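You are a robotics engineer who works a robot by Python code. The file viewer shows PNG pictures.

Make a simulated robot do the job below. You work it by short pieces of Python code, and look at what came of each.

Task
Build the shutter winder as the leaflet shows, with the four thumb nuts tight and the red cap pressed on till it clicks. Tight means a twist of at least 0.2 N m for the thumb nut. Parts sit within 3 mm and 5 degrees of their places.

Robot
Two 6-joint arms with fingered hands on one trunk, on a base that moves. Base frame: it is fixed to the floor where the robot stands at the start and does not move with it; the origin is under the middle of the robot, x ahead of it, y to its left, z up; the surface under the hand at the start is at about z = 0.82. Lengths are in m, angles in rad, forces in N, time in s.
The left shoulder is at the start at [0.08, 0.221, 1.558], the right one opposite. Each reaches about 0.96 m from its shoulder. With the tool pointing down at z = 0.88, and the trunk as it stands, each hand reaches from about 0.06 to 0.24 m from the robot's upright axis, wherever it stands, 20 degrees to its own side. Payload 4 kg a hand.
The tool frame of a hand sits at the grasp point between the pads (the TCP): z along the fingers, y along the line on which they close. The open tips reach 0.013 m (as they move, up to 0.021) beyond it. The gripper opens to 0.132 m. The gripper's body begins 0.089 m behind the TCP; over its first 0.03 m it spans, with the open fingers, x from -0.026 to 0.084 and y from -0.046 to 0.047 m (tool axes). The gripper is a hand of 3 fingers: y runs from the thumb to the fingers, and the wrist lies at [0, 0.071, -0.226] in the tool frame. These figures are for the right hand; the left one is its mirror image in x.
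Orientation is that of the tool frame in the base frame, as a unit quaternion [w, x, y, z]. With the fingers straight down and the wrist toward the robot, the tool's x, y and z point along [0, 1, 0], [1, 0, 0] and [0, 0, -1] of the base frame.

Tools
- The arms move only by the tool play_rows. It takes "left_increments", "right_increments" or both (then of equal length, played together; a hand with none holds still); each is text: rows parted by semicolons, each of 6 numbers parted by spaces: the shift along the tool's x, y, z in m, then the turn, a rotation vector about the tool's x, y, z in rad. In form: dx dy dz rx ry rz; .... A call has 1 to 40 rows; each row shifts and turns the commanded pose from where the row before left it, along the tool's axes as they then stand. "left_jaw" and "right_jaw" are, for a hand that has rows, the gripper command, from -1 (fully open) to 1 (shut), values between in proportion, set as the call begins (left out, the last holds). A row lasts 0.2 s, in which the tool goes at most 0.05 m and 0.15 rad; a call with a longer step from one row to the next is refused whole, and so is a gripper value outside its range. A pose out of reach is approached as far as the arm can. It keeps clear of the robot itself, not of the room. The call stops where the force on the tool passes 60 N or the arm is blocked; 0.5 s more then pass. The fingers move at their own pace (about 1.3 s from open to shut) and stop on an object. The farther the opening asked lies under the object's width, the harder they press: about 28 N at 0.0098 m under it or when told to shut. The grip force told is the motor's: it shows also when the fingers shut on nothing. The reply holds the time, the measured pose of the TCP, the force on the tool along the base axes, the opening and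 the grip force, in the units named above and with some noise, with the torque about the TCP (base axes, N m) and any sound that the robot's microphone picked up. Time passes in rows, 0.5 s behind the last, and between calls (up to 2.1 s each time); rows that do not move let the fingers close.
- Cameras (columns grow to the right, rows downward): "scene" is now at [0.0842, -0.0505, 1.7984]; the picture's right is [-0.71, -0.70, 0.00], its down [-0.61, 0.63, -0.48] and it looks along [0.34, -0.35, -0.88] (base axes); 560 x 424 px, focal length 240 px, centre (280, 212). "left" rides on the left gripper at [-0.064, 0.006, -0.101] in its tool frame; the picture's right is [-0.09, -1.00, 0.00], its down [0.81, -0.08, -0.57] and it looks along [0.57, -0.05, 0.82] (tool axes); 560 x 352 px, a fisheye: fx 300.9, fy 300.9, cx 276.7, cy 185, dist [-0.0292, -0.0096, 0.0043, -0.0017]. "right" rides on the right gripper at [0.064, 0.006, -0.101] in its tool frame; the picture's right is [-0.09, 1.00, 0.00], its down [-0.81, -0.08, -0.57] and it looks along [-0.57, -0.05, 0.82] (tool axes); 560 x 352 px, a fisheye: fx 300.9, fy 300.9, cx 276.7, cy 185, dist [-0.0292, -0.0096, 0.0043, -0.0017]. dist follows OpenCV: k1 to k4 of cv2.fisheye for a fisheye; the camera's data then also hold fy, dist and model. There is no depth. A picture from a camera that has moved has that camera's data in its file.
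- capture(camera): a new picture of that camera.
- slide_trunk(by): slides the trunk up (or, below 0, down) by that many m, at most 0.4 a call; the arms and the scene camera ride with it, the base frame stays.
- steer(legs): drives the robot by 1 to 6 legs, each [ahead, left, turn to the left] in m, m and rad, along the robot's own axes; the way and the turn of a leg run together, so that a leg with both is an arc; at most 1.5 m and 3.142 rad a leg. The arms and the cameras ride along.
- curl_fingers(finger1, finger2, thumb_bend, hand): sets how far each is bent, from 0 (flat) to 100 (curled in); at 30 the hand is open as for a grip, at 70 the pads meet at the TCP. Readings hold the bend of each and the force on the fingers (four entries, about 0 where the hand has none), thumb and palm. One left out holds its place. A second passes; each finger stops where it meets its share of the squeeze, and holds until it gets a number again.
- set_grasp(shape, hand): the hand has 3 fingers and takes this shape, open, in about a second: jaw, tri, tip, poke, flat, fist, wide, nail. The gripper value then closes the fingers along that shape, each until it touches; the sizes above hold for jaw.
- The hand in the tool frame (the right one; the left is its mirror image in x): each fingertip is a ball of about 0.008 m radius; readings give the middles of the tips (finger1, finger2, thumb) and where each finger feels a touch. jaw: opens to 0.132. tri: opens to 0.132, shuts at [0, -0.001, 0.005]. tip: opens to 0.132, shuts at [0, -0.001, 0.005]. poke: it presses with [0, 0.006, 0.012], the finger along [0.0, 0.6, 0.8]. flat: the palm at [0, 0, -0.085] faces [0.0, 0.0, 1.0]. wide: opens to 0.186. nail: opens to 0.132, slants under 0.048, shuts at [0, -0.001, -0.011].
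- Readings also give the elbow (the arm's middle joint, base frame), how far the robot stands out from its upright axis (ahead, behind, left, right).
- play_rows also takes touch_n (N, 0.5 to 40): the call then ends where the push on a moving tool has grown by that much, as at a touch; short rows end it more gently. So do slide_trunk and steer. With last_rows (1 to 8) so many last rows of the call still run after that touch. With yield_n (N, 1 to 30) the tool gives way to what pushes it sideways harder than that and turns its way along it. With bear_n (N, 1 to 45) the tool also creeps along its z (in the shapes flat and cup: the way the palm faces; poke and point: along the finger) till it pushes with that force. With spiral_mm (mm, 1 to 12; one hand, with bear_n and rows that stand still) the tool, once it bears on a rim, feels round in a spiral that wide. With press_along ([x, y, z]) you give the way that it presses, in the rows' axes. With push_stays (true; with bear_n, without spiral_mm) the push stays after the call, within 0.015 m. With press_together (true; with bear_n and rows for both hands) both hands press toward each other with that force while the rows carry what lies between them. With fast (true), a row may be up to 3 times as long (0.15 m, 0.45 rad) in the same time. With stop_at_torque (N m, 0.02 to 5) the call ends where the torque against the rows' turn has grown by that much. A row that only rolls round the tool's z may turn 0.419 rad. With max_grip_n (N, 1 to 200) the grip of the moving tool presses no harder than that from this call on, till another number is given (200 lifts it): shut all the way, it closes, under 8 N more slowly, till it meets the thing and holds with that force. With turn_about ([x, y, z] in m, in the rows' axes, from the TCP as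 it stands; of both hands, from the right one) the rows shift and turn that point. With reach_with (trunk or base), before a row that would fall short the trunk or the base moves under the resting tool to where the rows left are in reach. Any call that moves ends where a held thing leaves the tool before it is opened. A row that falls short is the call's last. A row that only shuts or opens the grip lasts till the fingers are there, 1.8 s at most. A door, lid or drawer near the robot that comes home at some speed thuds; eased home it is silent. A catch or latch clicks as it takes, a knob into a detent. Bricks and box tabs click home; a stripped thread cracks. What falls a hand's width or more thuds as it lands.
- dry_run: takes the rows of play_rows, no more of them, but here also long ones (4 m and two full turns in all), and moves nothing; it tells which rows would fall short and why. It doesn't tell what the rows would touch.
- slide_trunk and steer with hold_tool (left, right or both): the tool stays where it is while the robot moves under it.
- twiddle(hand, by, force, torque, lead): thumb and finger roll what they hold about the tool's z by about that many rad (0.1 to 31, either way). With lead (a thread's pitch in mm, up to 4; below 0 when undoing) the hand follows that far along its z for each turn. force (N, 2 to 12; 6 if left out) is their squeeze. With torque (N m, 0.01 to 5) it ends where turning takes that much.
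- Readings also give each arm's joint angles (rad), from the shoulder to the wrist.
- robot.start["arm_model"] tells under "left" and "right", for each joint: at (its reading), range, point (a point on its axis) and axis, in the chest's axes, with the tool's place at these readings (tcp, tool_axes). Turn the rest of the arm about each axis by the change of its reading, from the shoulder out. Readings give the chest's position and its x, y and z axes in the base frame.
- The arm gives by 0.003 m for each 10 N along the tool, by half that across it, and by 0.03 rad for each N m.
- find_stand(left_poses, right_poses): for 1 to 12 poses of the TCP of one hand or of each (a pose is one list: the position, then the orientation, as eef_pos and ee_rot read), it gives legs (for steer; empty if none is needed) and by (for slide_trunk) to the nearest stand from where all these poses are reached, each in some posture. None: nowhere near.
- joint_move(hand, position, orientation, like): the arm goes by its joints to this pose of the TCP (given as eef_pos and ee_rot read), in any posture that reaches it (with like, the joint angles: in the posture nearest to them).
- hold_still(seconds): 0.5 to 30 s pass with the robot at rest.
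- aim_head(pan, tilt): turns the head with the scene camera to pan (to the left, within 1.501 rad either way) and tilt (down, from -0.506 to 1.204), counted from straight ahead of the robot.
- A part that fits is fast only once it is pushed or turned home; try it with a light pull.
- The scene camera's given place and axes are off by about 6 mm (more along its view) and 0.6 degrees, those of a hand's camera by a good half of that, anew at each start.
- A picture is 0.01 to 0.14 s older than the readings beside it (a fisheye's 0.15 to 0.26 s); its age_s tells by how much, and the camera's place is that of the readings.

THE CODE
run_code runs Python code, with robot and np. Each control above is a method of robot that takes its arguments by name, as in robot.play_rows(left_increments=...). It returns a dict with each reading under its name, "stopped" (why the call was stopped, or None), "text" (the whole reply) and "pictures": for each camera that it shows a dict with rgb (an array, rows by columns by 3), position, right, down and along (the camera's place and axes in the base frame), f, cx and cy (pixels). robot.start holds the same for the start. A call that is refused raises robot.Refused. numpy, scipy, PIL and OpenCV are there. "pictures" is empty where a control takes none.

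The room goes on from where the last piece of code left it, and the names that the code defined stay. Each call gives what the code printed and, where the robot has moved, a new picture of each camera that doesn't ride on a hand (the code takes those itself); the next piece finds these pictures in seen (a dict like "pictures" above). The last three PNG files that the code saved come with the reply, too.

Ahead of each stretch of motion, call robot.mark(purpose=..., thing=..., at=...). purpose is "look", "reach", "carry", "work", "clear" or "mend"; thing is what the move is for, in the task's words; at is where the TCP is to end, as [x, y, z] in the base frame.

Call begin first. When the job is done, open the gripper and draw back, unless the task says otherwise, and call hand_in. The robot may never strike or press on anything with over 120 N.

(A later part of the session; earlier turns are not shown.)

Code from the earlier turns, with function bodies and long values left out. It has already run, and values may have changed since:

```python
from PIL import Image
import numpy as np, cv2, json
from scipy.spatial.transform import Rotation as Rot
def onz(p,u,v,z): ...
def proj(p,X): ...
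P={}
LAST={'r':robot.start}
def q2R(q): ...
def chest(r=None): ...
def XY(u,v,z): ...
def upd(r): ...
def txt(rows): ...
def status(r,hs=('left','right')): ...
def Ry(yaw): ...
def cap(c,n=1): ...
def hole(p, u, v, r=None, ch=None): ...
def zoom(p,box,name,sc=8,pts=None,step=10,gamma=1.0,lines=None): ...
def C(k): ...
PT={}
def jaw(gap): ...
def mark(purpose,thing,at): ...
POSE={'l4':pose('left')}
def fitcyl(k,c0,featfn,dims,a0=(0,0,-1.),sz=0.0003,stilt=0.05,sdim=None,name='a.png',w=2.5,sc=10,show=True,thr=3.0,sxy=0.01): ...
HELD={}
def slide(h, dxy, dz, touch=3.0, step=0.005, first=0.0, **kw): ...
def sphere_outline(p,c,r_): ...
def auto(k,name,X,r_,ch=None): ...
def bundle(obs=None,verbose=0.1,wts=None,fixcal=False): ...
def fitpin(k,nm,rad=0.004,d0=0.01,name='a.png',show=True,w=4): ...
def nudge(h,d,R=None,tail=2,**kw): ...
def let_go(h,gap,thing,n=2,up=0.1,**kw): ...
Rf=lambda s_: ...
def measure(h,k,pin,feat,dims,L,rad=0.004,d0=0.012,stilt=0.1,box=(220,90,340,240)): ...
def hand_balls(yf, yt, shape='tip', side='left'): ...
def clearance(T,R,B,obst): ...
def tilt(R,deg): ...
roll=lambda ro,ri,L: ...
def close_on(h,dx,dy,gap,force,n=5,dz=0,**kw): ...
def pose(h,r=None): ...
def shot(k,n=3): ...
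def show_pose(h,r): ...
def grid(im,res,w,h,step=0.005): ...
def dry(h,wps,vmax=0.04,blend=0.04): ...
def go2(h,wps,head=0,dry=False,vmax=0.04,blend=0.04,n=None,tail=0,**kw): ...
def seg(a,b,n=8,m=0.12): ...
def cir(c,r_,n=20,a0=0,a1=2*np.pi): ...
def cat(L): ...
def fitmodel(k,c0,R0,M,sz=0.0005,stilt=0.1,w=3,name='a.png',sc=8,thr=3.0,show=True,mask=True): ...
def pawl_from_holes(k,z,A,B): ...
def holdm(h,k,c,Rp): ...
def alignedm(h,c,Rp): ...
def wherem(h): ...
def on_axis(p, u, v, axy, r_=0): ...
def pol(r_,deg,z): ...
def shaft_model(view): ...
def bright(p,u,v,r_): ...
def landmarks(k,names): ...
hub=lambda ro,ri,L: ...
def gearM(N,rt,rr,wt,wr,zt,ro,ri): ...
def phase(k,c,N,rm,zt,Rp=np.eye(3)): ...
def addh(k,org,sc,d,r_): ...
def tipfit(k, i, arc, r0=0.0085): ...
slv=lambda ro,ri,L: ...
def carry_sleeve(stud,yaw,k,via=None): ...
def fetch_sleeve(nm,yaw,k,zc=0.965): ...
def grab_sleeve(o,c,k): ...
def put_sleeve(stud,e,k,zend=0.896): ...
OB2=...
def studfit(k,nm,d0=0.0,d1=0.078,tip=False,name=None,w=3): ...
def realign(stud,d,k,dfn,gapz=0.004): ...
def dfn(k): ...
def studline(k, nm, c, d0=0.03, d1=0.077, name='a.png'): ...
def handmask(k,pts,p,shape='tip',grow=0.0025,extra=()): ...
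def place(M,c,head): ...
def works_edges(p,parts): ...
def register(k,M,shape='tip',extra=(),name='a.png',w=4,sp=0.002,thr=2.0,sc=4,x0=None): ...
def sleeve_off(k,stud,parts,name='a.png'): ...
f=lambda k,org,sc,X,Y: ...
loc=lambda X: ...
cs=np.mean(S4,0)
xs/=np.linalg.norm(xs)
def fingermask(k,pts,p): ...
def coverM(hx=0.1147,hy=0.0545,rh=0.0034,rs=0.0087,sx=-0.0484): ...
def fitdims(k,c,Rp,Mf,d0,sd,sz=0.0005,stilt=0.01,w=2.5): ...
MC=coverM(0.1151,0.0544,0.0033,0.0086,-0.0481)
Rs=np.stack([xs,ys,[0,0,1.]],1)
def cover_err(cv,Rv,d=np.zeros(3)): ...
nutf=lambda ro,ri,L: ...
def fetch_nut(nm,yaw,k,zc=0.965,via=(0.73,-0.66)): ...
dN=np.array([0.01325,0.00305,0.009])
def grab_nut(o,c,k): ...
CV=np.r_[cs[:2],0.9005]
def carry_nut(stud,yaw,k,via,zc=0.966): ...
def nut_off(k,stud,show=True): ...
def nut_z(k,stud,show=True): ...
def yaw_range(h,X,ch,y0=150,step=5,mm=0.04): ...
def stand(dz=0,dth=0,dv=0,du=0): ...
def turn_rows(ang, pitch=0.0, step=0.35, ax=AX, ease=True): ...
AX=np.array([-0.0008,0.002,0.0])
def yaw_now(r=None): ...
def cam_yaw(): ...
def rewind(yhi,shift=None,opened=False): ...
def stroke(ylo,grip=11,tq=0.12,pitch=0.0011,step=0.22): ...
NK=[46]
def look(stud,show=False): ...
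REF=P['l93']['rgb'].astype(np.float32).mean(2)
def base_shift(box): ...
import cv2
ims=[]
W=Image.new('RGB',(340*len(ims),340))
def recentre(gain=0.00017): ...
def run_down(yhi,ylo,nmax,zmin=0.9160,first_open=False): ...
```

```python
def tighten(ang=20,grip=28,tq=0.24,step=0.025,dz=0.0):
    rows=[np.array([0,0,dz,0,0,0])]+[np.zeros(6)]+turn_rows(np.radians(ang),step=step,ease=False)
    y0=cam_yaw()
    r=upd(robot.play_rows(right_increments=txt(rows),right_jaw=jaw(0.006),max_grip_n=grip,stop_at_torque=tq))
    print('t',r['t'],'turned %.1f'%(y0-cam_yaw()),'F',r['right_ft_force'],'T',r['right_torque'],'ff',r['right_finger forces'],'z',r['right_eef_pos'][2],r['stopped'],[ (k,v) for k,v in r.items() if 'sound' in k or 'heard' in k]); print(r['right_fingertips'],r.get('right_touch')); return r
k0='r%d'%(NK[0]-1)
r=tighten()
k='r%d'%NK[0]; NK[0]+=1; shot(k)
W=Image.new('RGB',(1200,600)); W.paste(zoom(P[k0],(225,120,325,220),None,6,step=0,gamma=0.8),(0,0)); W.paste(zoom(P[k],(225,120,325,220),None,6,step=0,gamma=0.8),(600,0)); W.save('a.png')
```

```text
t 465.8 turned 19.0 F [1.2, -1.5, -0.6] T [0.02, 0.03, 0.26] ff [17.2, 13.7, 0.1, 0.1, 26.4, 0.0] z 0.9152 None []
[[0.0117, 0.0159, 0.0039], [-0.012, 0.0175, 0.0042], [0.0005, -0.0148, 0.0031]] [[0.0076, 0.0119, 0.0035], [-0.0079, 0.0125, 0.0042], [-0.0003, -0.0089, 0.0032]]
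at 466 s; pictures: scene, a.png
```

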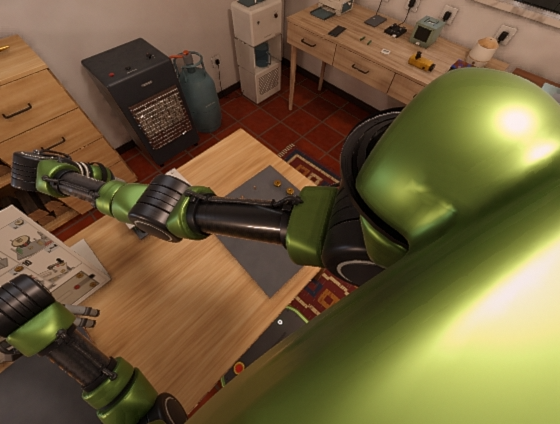

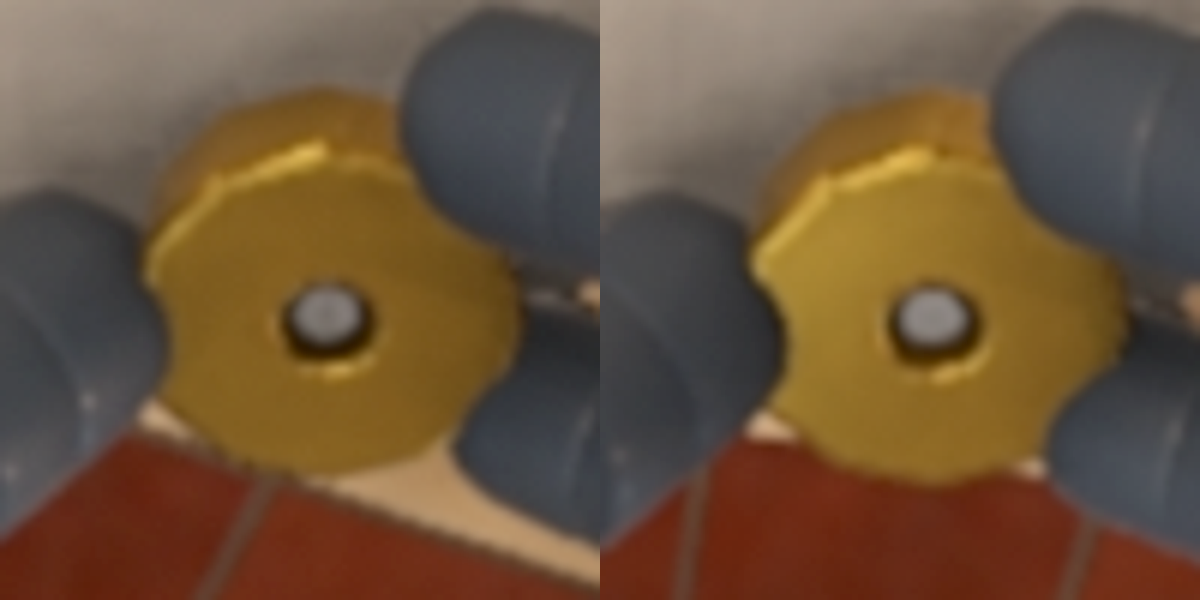

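```python
rows=turn_rows(np.radians(4.5),step=0.027,ease=False)
print(robot.dry_run(right_increments=txt(rows))['text'][:60])
r=upd(robot.play_rows(right_increments=txt(rows),stop_at_torque=0.1)); status(r,('right',)); print(r['right_finger forces'],[ (k,v) for k,v in r.items() if 'sound' in k or 'heard' in k])
shot('l95'); zoom(P['l95'],(120,230,340,352),'b.png',5); print(base_shift((170,295,290,350)))
k='r%d'%NK[0]; NK[0]+=1; shot(k); zoom(P[k],(0,0,560,352),'a.png',2)
```

```text
every row is in reach
right fingertips at the last pose, as 
t 466.8 stopped None
right uvz [ 0.8691 -0.4396  0.9152] yaw 100.3 tilt [-0.009  0.004] F [1.9, -1.1, 0.1] T [0.02, -0.02, 0.25] gap 0.0197 gf 28.0
[17.1, 14.8, 0.0, 0.0, 26.8, 0.1] []
[ 0.4  -0.11]
at 467 s; pictures: scene, b.png, a.png
```

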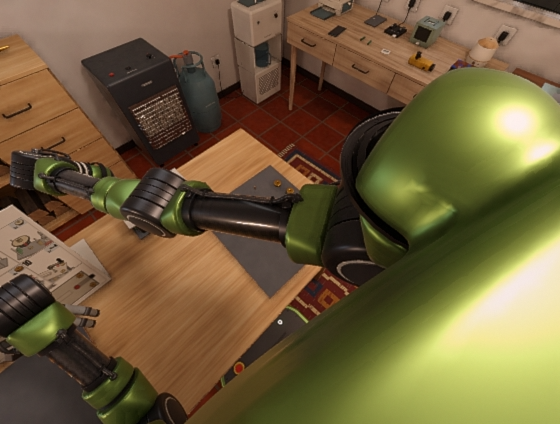

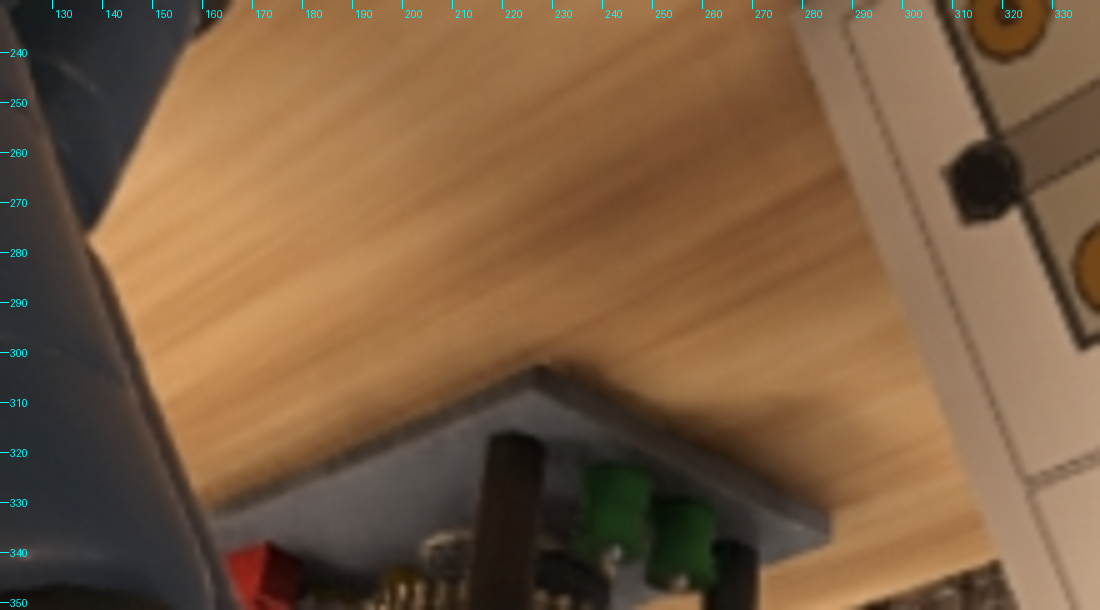

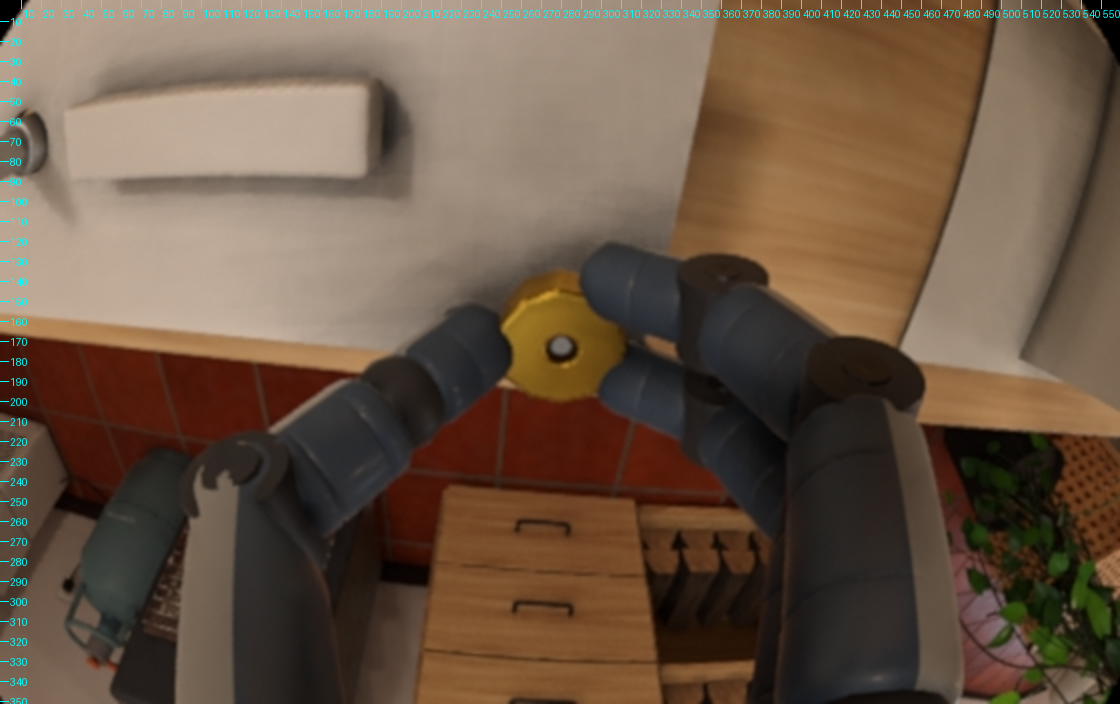

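```python
ts=[]
for i in range(2):
    r=upd(robot.hold_still(seconds=0.5)); ts.append(r['right_torque'][2])
print(ts,r['t'],[k_ for k_ in r if 'right' in k_])
ka,kb='r%d'%(NK[0]-2),'r%d'%(NK[0]-1)
W=Image.new('RGB',(1400,700)); W.paste(zoom(P[ka],(225,120,325,220),None,7,step=10,gamma=0.8),(0,0)); W.paste(zoom(P[kb],(225,120,325,220),None,7,step=10,gamma=0.8),(700,0)); W.save('a.png')
```

```text
[0.23, 0.22] 467.8 ['right_eef_pos', 'right_ee_rot', 'right_ft_force', 'right_mean force', 'right_torque', 'right_finger_gap', 'right_finger_force', 'right_shape', 'right_bend', 'right_finger forces', 'right_fingertips', 'right_touch', 'right_joint angles', 'right_elbow']
at 468 s; pictures: scene, a.png
```

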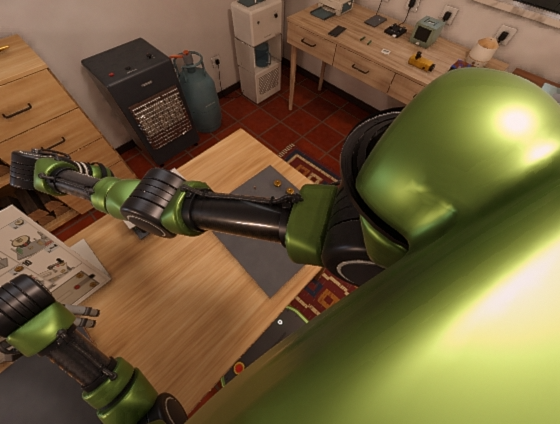

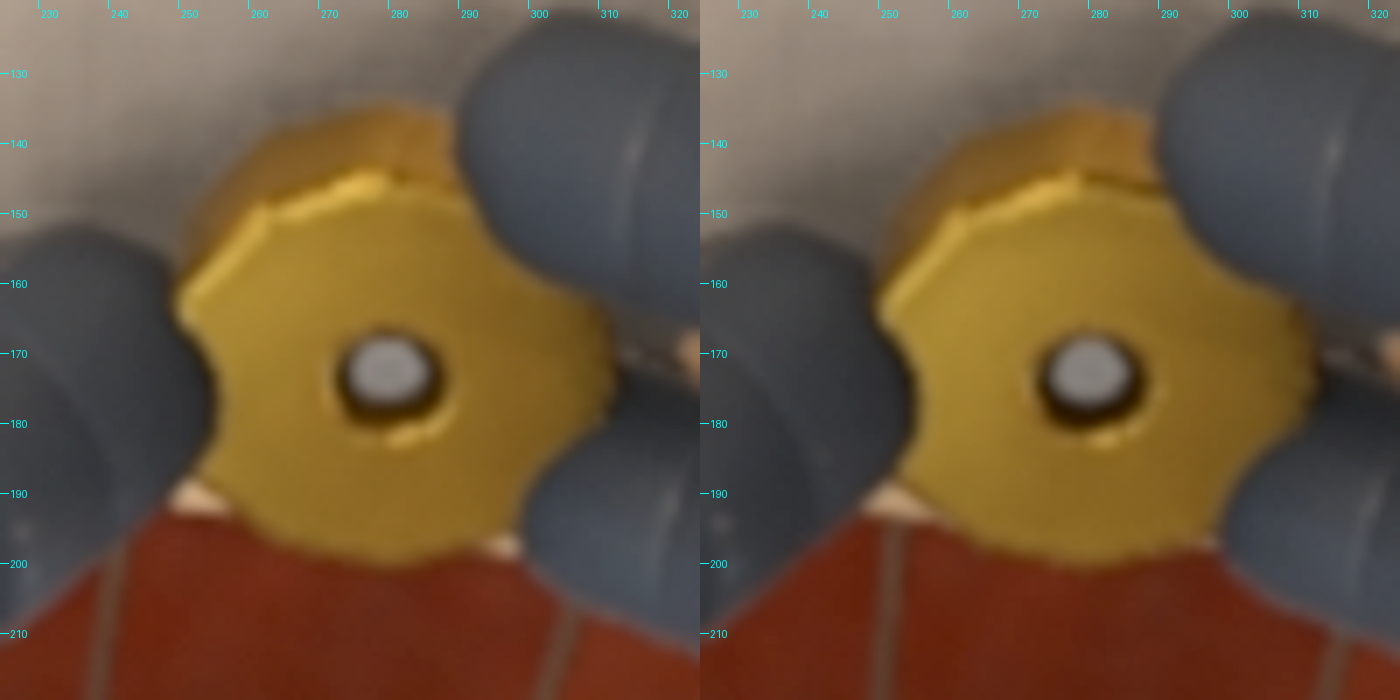

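```python
r=rewind(146,shift=recentre(0.0001))
r=tighten(ang=42,tq=0.31,step=0.04)
ts=[r['right_torque'][2]]
r=upd(robot.hold_still(seconds=0.5)); ts.append(r['right_torque'][2]); print(ts)
k='r%d'%NK[0]; NK[0]+=1; shot(k); zoom(P[k],(225,120,325,220),'a.png',7,gamma=0.8); print(base_shift((170,295,290,350)))
```

```text
t 474.4 turned 12.3 F [1.4, 0.5, 0.0] T [0.06, 0.06, 0.25] ff [17.8, 15.1, 0.1, 0.0, 28.6, 0.0] z 0.917 stopped in row 9 (right hand): the torque grew by the amount asked; the commanded pose is now the measured one []
[[0.0114, 0.014, 0.0049], [-0.0121, 0.0143, 0.0051], [-0.0002, -0.0164, 0.0034]] [[0.0084, 0.0119, 0.0052], [-0.0097, 0.0121, 0.005], [0.0012, -0.0101, 0.0031]]
[0.25, 0.27]
[0.71 0.21]
at 475 s; pictures: scene, a.png
```

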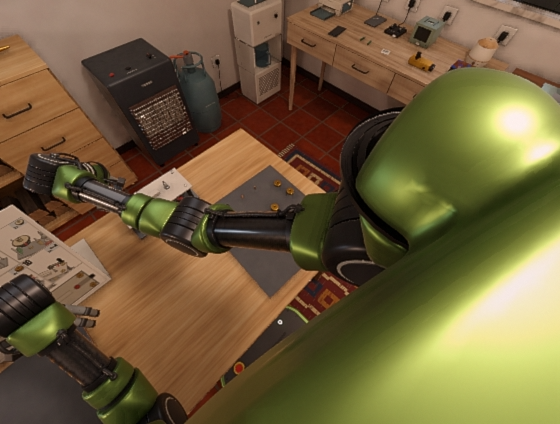

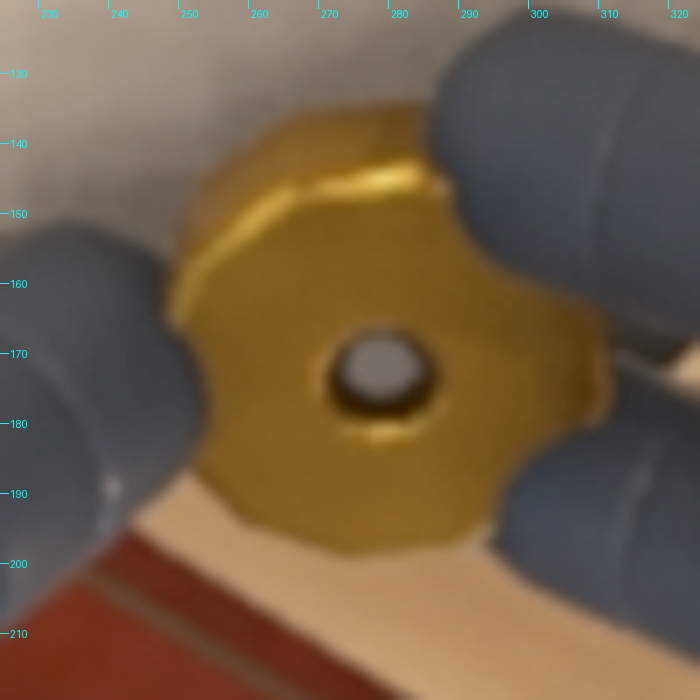

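```python
r=let_go('right',0.042,'thumb nut',n=1)
r=upd(robot.slide_trunk(by=0.10)); status(r,('left','right'))
OB3=dict(OB2); 
for i,x_ in enumerate(np.linspace(-0.013,0.047,7)): OB3['rib%d'%i]=(cs+xs*x_,0.0105,0.9,0.9127)
for n_ in ('sFL','sNL','sFR','sNR'): OB3[n_]=(PT[n_+'_t'],0.0135,0.9,0.913)
B=hand_balls(0.025,0.026,'tip','right')
for st in ('sNR','sNL','sFR'):
    ob={k_:v for k_,v in OB3.items() if k_!=st}
    print(st,yaw_range('right',np.r_[PT[st+'_t'][:2],0.917],chest(),step=2),yaw_range('right',np.r_[PT[st+'_t'][:2],0.935],chest(),step=2),[(y,round(clearance(np.r_[PT[st+'_t'][:2],0.915]-Ry(y)@AX,Ry(y),B,ob)[0]*1000)) for y in range(70,191,10)])
k='r%d'%NK[0]; NK[0]+=1; shot(k); zoom(P[k],(0,0,560,352),'a.png',2)
```

```text
released 476.0 0.0416 [0.0, 0.0, 0.0, 0.0, 0.0, 0.0]
t 477.8 stopped None
left uvz [ 0.6347 -0.2007  1.0177] yaw -137.7 tilt [-0.008 -0.004] F [0.7, 0.0, -0.5] T [0.0, 0.02, 0.0] gap 0.0709 gf 0.1
right uvz [ 0.8709 -0.4408  1.0142] yaw 133.0 tilt [-0.004  0.007] F [0.0, 0.1, 0.1] T [0.02, 0.03, 0.0] gap 0.0416 gf 0.1
sNR [74, 174] [78, 174] [(70, 8), (80, 11), (90, 16), (100, 21), (110, 27), (120, 31), (130, 35), (140, 36), (150, 31), (160, 26), (170, 23), (180, 22), (190, 23)]
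sNL [62, 192] [78, 192] [(70, 36), (80, 30), (90, 24), (100, 19), (110, 15), (120, 12), (130, 11), (140, 12), (150, 15), (160, 19), (170, 24), (180, 23), (190, 24)]
sFR [78, 174] [72, 174] [(70, 25), (80, 19), (90, 13), (100, 9), (110, 8), (120, 9), (130, 12), (140, 8), (150, 8), (160, 11), (170, 15), (180, 21), (190, 24)]
at 478 s; pictures: scene, a.png
```

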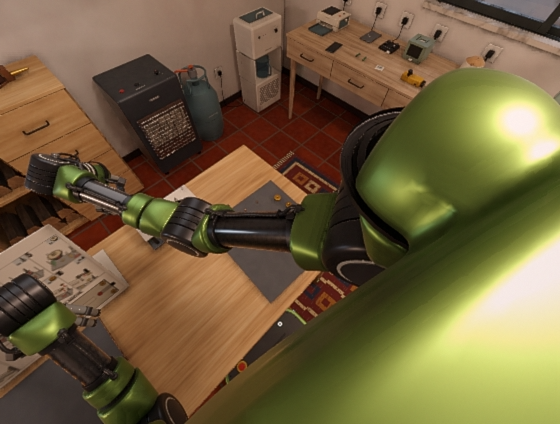

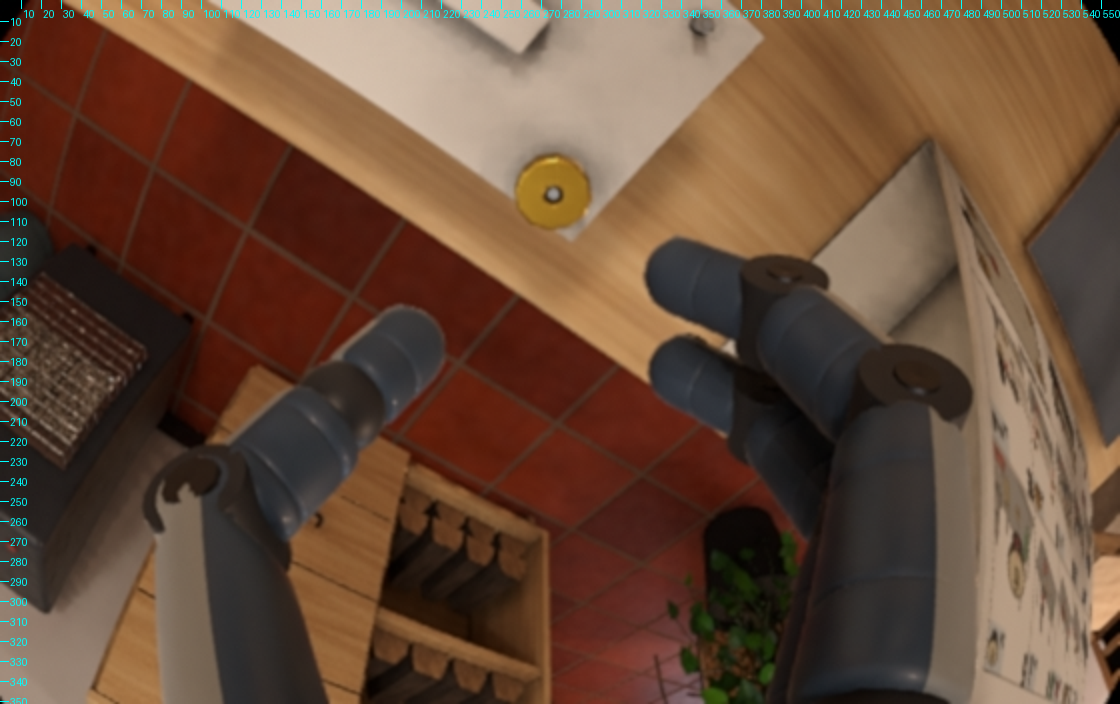

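```python
def nk():
    k='r%d'%NK[0]; NK[0]+=1; return k
def fetch_nut(nm,yaw,zc=0.965,via=(0.73,-0.66)):
    k=nk(); T,R=pose('right'); Rk=Ry(yaw); Tk=np.r_[PT[nm][:2],0.8465]-Rk@np.array([0,0.002,0])
    mark('reach','thumb nut',Tk-[0,0,0.003])
    Rm=Rot.from_rotvec(0.5*Rot.from_matrix(Rk@R.T).as_rotvec()).as_matrix()@R
    w=([] if T[2]>zc else [(np.r_[T[:2],zc],R)])+[(XY(*via,zc-0.005),Rm),(np.r_[Tk[:2],0.89],Rk),(Tk,Rk)]
    r=go2('right',w,blend=0.025,tail=3,right_jaw=jaw(0.042))
    shot(k); u_,v_=proj(C(k),PT[nm])[0]; u_,v_=hole(P[k],u_,v_,14); c0=onz(C(k),u_,v_,0.841)
    c,a,dd=fitcyl(k,c0,nutf,dN,sz=0.0003,stilt=0.001,w=3,name='b.png',thr=1.0,sc=8)
    T,R=pose('right'); o=R.T@(c-T); print('in tool',np.round(o*1000,1)); zoom(P[k],(0,0,560,352),'a.png',2,gamma=0.7); return c,o
c,o=fetch_nut('n3',120,via=(0.70,-0.62))
```

```text
t 482.3 stopped None
right uvz [ 0.5435 -0.8033  0.8461] yaw 120.0 tilt [0.001 0.004] F [-0.4, 0.6, 0.1] T [0.03, -0.02, 0.01] gap 0.0416 gf 0.0
  err mm [ 1.7  0.8 -0.4] maxerr 0.0000 minmargin 0.32(end 0.59) elbow zmin 1.048 qend [ 0.26 -0.24  0.    1.97 -0.48 -1.24 -2.32]
fit top [ 0.5425 -0.8028  0.8409] axis [-0.  0.] dims [13.25  3.05  9.  ] n 69 rms 0.18
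in tool [0.6 0.9 5.2]
at 482 s; pictures: scene, b.png, a.png
```

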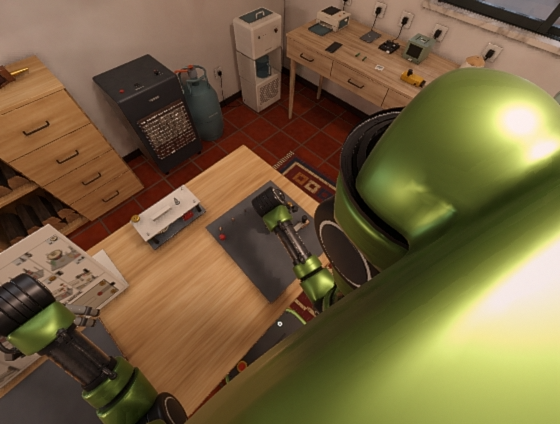

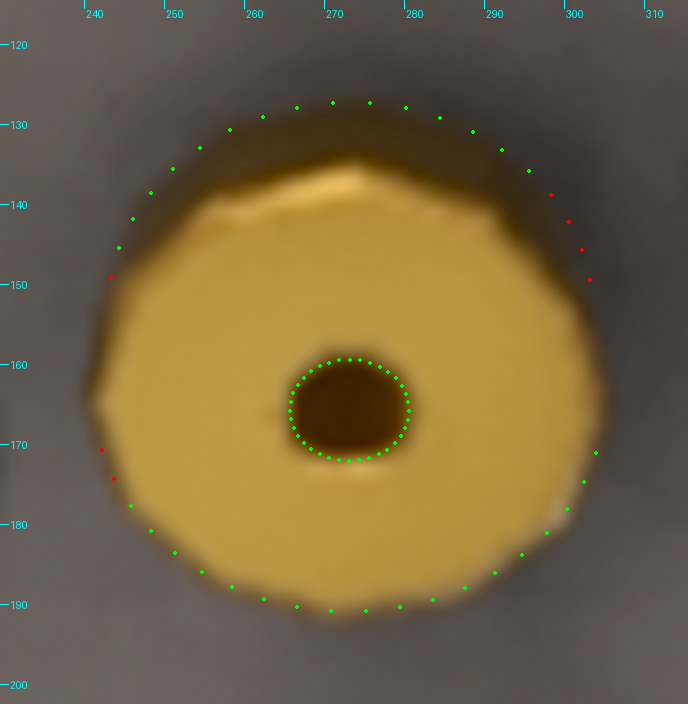

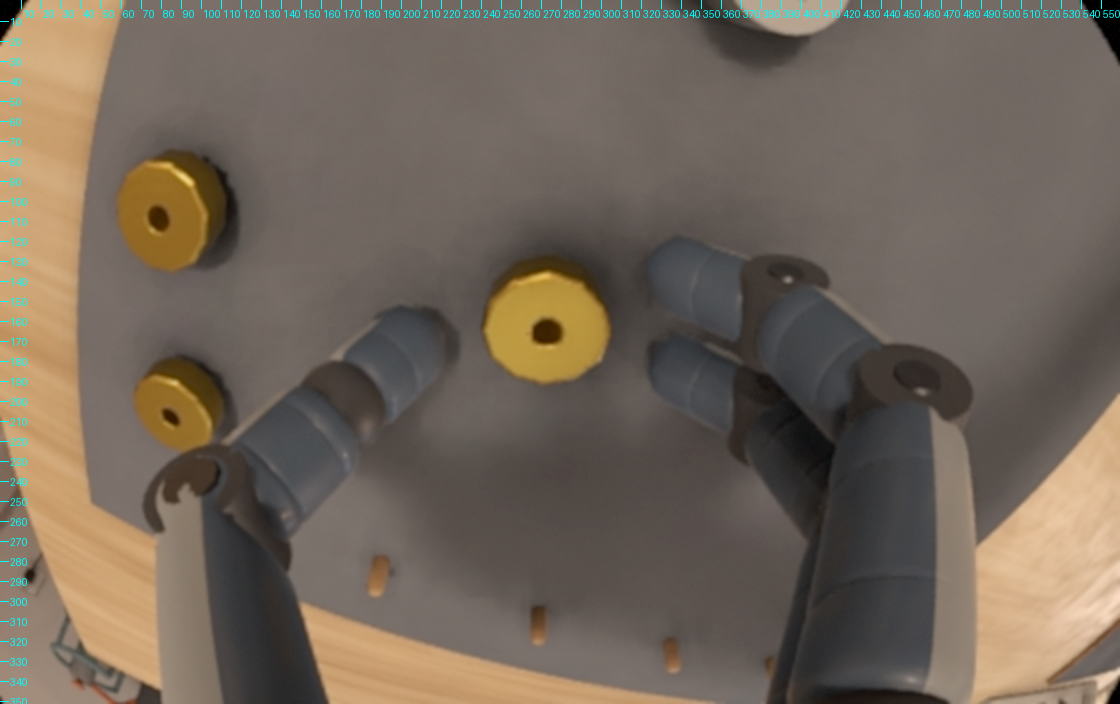

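```python
HN=0.0128
def take_nut(o,c):
    k=nk(); r=grab_nut(o,c,k)
    assert 0.018<r['right_finger_gap']<0.024 and min(r['right_finger forces'][:2])>2
    T,R=POSE[k]; ch=HELD['right'][0]; cam=R.T@(C(k)['position']-T); ch=cam+(ch-cam)*(0.0022-cam[2])/(ch[2]-cam[2])
    HELD['right']=(ch,R.T@np.array([0,0,-1.])); print(HELD['right'])
take_nut(o,c); FREE=['sNL','sNR','sFR']
k=nk(); carry_nut('sNR',168,k,(0.70,-0.70),zc=0.955); e=nut_off(k,'sNR')
```

```text
t 483.9 stopped stopped in row 4 (right hand): the force on the tool changed by as much as was asked; the commanded pose now lies on the row's line, as far along as the tool got
right uvz [ 0.542  -0.805   0.8418] yaw 120.0 tilt [0.001 0.003] F [-0.3, 0.8, -0.2] T [-0.01, 0.01, 0.01] gap 0.0413 gf 0.1
t 485.5 stopped None
right uvz [ 0.5421 -0.8052  0.8417] yaw 120.0 tilt [0.001 0.004] F [0.3, 0.2, -0.8] T [0.02, -0.02, -0.02] gap 0.0209 gf 9.1
[[0.0117, 0.0175, 0.0053], [-0.0126, 0.0169, 0.0037], [-0.0001, -0.0161, 0.0025]] [[0.0073, 0.0136, 0.0041], [-0.007, 0.0126, 0.0032], [-0.0004, -0.0097, 0.0032]] [3.5, 2.7, 0.1, 0.1, 6.4, 0.1]
fit top [ 0.5403 -0.8025  0.841 ] axis [ 0.002 -0.008] dims [13.25  3.05  9.  ] n 61 rms 0.18
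in hand (array([0.0002, 0.0032, 0.0007]), array([ 0.0078, -0.0062,  1.    ]))
(array([-0.0008,  0.0031,  0.0022]), array([0.0054, 0.0015, 1.    ]))
t 489.0 stopped None
right uvz [ 0.7892 -0.6278  0.9336] yaw 167.8 tilt [-0.001  0.001] F [-0.1, -0.4, -0.5] T [-0.01, -0.01, -0.04] gap 0.02 gf 12.0
  err mm [-0.3 -0.5 -0.1] maxerr 0.0000 minmargin 0.17(end 0.18) elbow zmin 1.049 qend [-0.11  0.35  0.    1.55 -0.19 -1.23 -2.82]
[[0.0117, 0.0165, 0.0053], [-0.0118, 0.0165, 0.0046], [0.0005, -0.0157, 0.0034]] [5.7, 4.6, 0.1, 0.0, 10.1, 0.0]
fit top [ 0.7865 -0.6264  0.9314] axis [-0.003 -0.001] dims [13.25  3.05  9.  ] n 53 rms 0.3
r64 camera shift [ 0.4  0.2 -0.6] sd [0.06 0.08 0.11] n 158 res 0.25
  stud-bottom [-0.2  0.3 -6.3] tool [-0.2  0.3  6.3] top in tool [-0.8  3.   2.2]
at 489 s; pictures: scene, a.png, b.png, c.png
```

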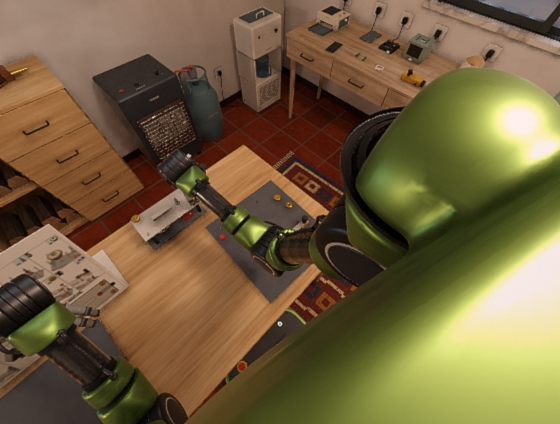

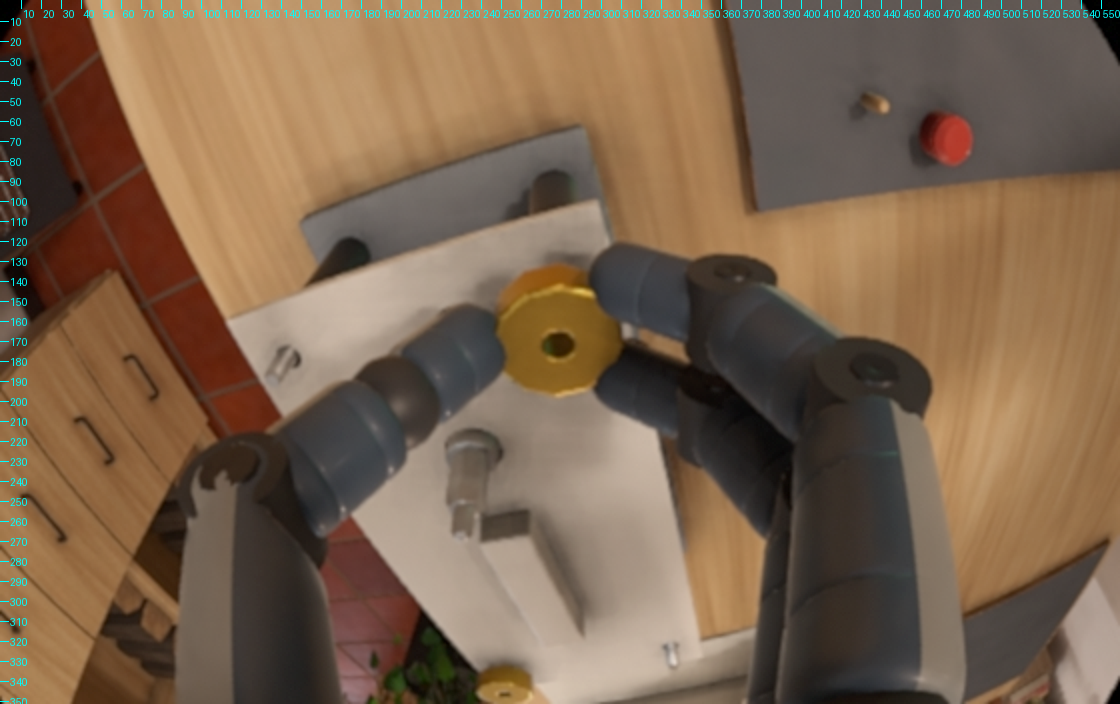

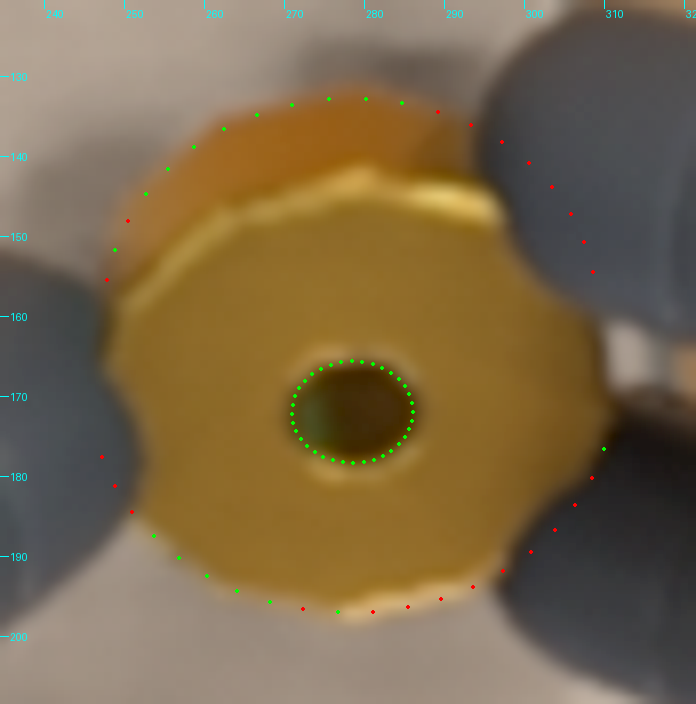

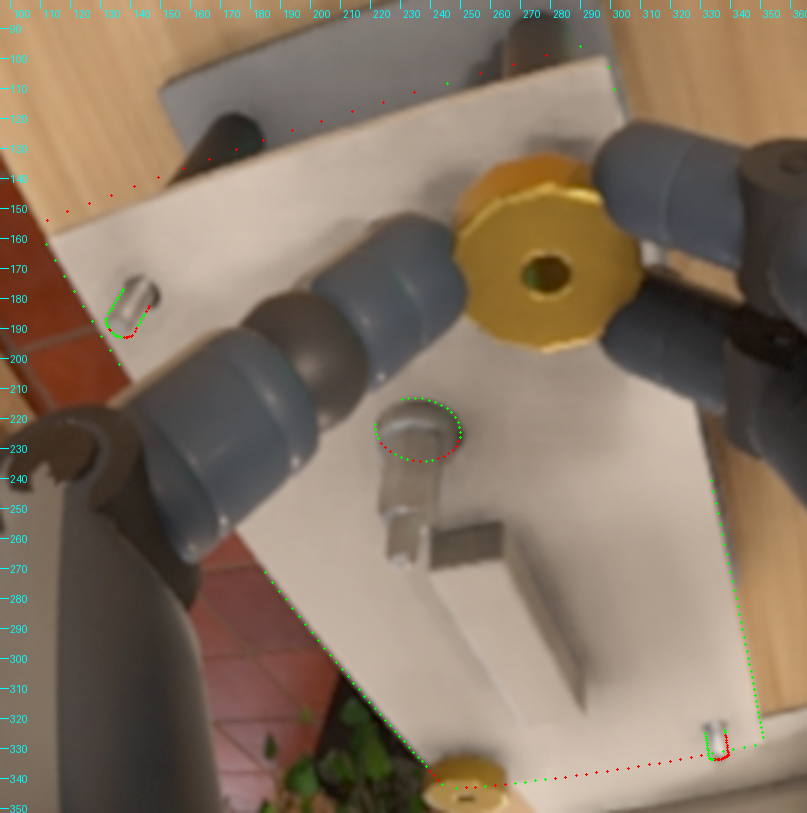

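```python
p=C(k); xr=register(k,(CV+MC[0][:150]@Rs.T,MC[1][:150]@Rs.T),name=None); p['position']=p['position']+xr
for q in ((160,142.3),(200,129),(250,112.5),(298,99.8)): print(np.round(Rs.T@(onz(p,*q,0.9005)-CV)*1000,1))
r=slide('right',e,0.0155,touch=3.5,step=0.002)
k=nk(); shot(k); e=nut_off(k,'sNR')
```

```text
r64 camera shift [ 0.3 -0.3 -0.3] sd [0.12 0.46 0.14] n 89 res 0.19
[-112.1  -19.2    0. ]
[-112.1    4.5    0. ]
[-112.8   30.9    0. ]
[-112.7   54.2    0. ]
t 491.4 stopped None
right uvz [ 0.7898 -0.6266  0.9191] yaw 167.8 tilt [-0.004  0.001] F [-1.2, 1.0, 1.3] T [0.02, 0.08, 0.05] gap 0.0202 gf 11.8
moved [  0.5968   1.2222 -14.5   ]
fit top [ 0.787  -0.6252  0.9169] axis [-0.002  0.   ] dims [13.25  3.05  9.  ] n 49 rms 0.18
r65 camera shift [-0.6  0.1  0.3] sd [0.07 0.08 0.09] n 151 res 0.2
  stud-bottom [ 0.2 -0.8  7.3] tool [ 0.7 -0.4 -7.3] top in tool [-0.8  3.   2.2]
at 491 s; pictures: scene, b.png, c.png
```

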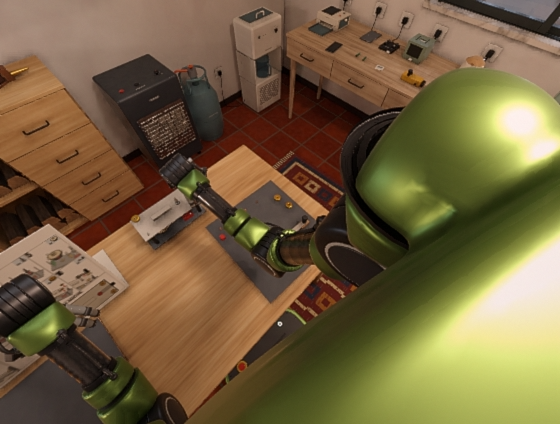

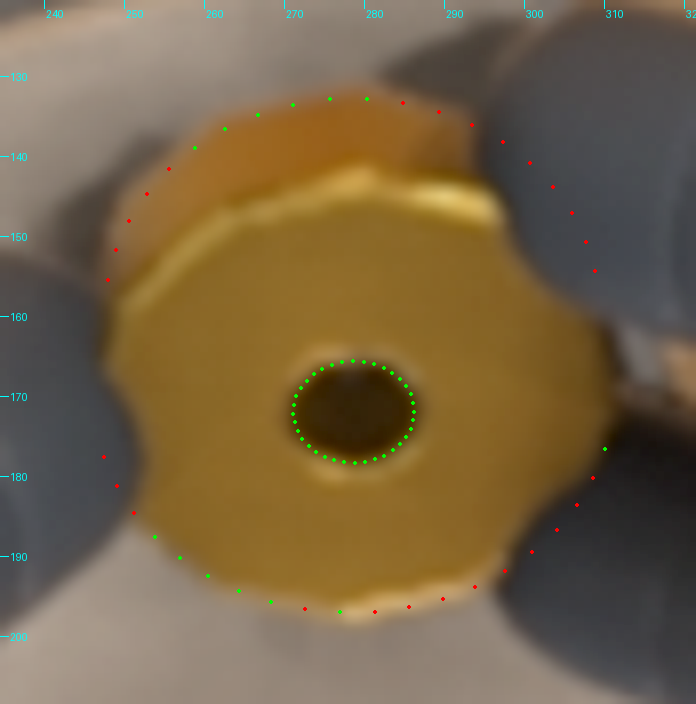

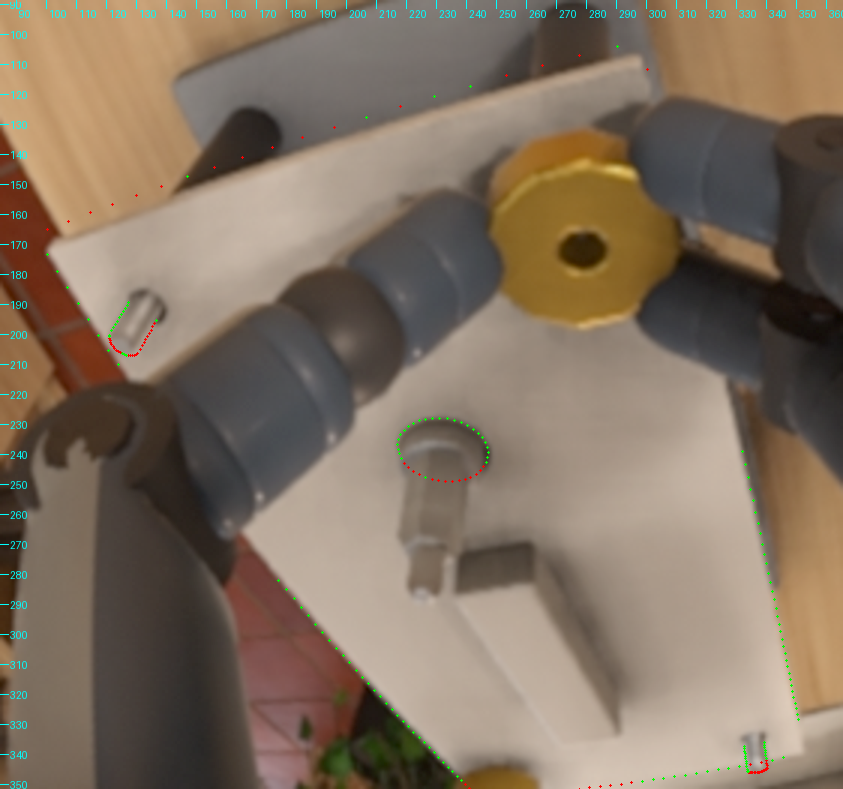

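```python
hx,hy=0.1151,0.0544
MC=cat([(MC[0][:150],MC[1][:150]),seg((-0.1113,-hy,0),(-0.1113,hy,0),20,0.03),(MC[0][170:],MC[1][170:])])
mark('work','thumb nut',np.r_[PT['sNR_t'][:2],0.9155])
print(robot.dry_run(right_increments=txt(turn_rows(np.radians(90),step=0.22)+turn_rows(-np.radians(94),step=0.33)))['text'][:200])
r=stroke(79,pitch=0.004)
r=run_down(171,79,8,zmin=0.9157)
```

```text
every row is in reach
right fingertips at the last pose, as now bent (base frame): [[0.65, -0.759, 0.915], [0.658, -0.737, 0.914], [0.685, -0.758, 0.916]]
t 493.9 yaw 79 F [0.8, -2.6, 1.8] T [0.03, -0.01, 0.02] ff [5.2, 5.4, 0.1, 0.1, 10.8, 0.1] z 0.9183 None 
t 499.8 yaw 79 F [-1.2, -1.1, 0.7] T [0.0, 0.03, 0.01] ff [6.4, 3.8, 0.0, 0.1, 10.5, 0.0] z 0.9163 None 
t 506.0 yaw 79 F [-0.7, 1.3, 0.4] T [0.03, -0.04, 0.07] ff [5.8, 4.8, 0.1, 0.0, 8.1, 0.0] z 0.9166 None 
t 512.4 yaw 79 F [-4.0, -1.9, 0.1] T [0.0, 0.07, 0.03] ff [6.8, 3.9, 0.0, 0.1, 11.1, 0.0] z 0.9172 None 
t 518.5 yaw 79 F [-3.4, -0.3, 0.2] T [0.0, 0.01, 0.04] ff [6.2, 4.8, 0.0, 0.1, 9.9, 0.1] z 0.9175 None 
t 524.6 yaw 79 F [-5.0, 1.0, 0.1] T [0.02, 0.03, 0.04] ff [6.8, 3.9, 0.0, 0.0, 8.7, 0.1] z 0.9182 None 
t 531.6 yaw 79 F [-2.2, 1.5, 0.8] T [0.01, -0.02, 0.02] ff [5.8, 5.1, 0.1, 0.0, 7.8, 0.0] z 0.9163 None 
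t 537.7 yaw 79 F [-3.5, 1.2, 0.8] T [0.06, 0.05, 0.03] ff [8.0, 3.9, 0.0, 0.0, 9.6, 0.0] z 0.9172 None 
t 543.8 yaw 79 F [-2.5, -1.0, -0.7] T [0.05, -0.01, 0.04] ff [5.4, 5.5, 0.1, 0.0, 9.4, 0.0] z 0.9175 None
at 544 s; pictures: scene, a.png
```

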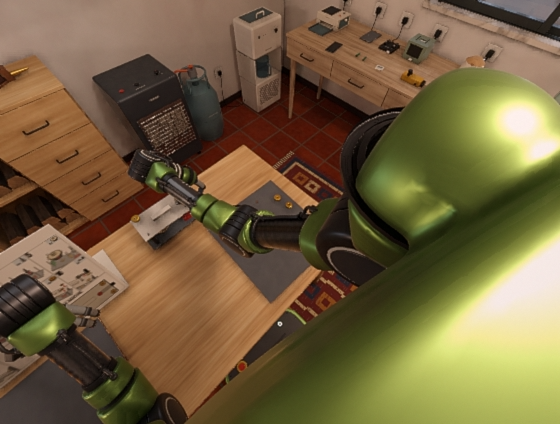

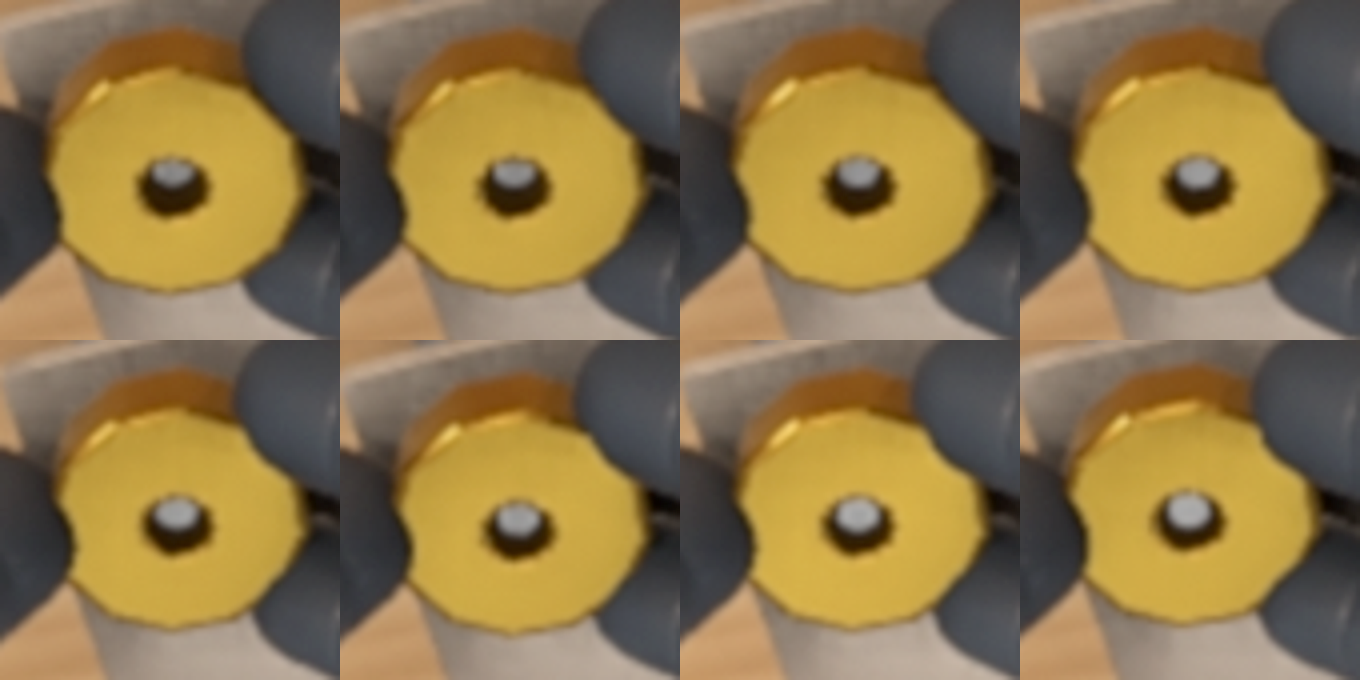

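```python
def txt(rows): return '; '.join(' '.join('%.6f'%x for x in r_) for r_ in rows)
def run_down(yhi,ylo,nmax,zend=0.9156,dz0=0.0):
    ims=[]; zs=[LAST['r']['right_eef_pos'][2]]
    for i in range(nmax):
        dz=dz0 if i==0 else float(np.clip(0.5*(np.mean(zs[-2:])-zend),0,0.0004))
        r=rewind(yhi,shift=recentre()+[0,0,dz]); zs.append(r['right_eef_pos'][2])
        r=stroke(ylo,pitch=0); zs.append(r['right_eef_pos'][2])
        k=nk(); shot(k,2); ims.append(zoom(P[k],(235,125,320,210),None,4,step=0,gamma=0.8))
        if r['stopped'] or np.linalg.norm(r['right_ft_force'])>9 or r['right_torque'][2]>0.11: break
    W=Image.new('RGB',(340*min(len(ims),4),340*((len(ims)+3)//4)))
    for i,im in enumerate(ims): W.paste(im,(i%4*340,i//4*340))
    W.save('a.png'); return r
r=run_down(171,79,8,dz0=0.0013)
```

```text
t 550.0 yaw 79 F [-2.4, -1.8, -0.1] T [-0.04, 0.02, 0.06] ff [6.7, 4.4, 0.1, 0.1, 11.3, 0.0] z 0.9166 None 
t 557.1 yaw 79 F [0.7, -2.1, 0.0] T [-0.02, 0.02, 0.02] ff [2.5, 3.6, 0.0, 0.0, 7.3, 0.0] z 0.9153 None 
t 563.4 yaw 79 F [2.8, -3.6, 0.7] T [0.0, -0.03, 0.05] ff [3.4, 5.3, 0.1, 0.0, 9.7, 0.0] z 0.9172 None 
t 569.4 yaw 119 F [-0.3, -0.5, 0.1] T [0.02, 0.03, 0.03] ff [6.8, 4.7, 0.0, 0.0, 9.9, 0.1] z 0.916 stopped in row 7 (right hand): the torque grew by the amount asked; the commanded pose is now the measured one
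at 569 s; pictures: scene, a.png
```

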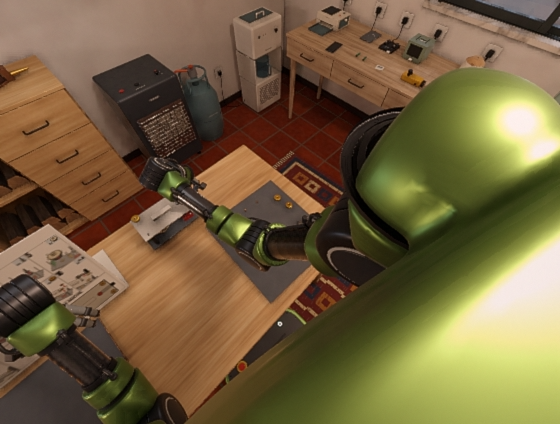

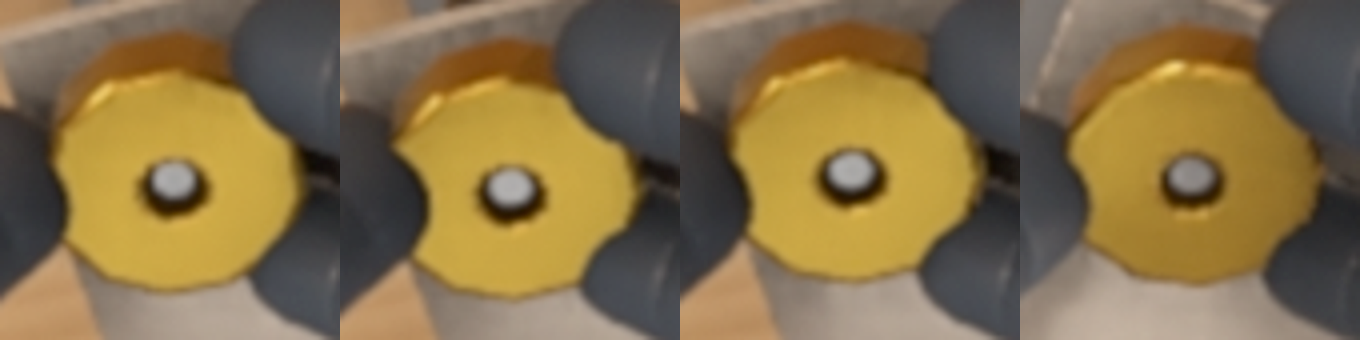

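```python
r=tighten(ang=41,tq=0.30,step=0.04)
ts=[r['right_torque'][2]]
r=upd(robot.hold_still(seconds=0.5)); ts.append(r['right_torque'][2]); print(ts,r['right_mean force'])
k=nk(); shot(k); zoom(P[k],(225,120,325,220),'a.png',7,gamma=0.8); zoom(P[k],(0,0,560,352),'b.png',2)
```

```text
t 575.1 turned 40.1 F [-0.2, -3.2, -0.3] T [0.02, -0.03, 0.32] ff [19.4, 13.3, 0.1, 0.0, 29.3, 0.1] z 0.9158 None []
[[0.0124, 0.0155, 0.0048], [-0.0116, 0.0162, 0.0051], [-0.0003, -0.0156, 0.0027]] [[0.0076, 0.0144, 0.0053], [-0.0087, 0.0122, 0.0056], [0.0017, -0.0098, 0.0024]]
[0.32, 0.32] [0.11, -3.66, -0.54]
at 576 s; pictures: scene, a.png, b.png
```

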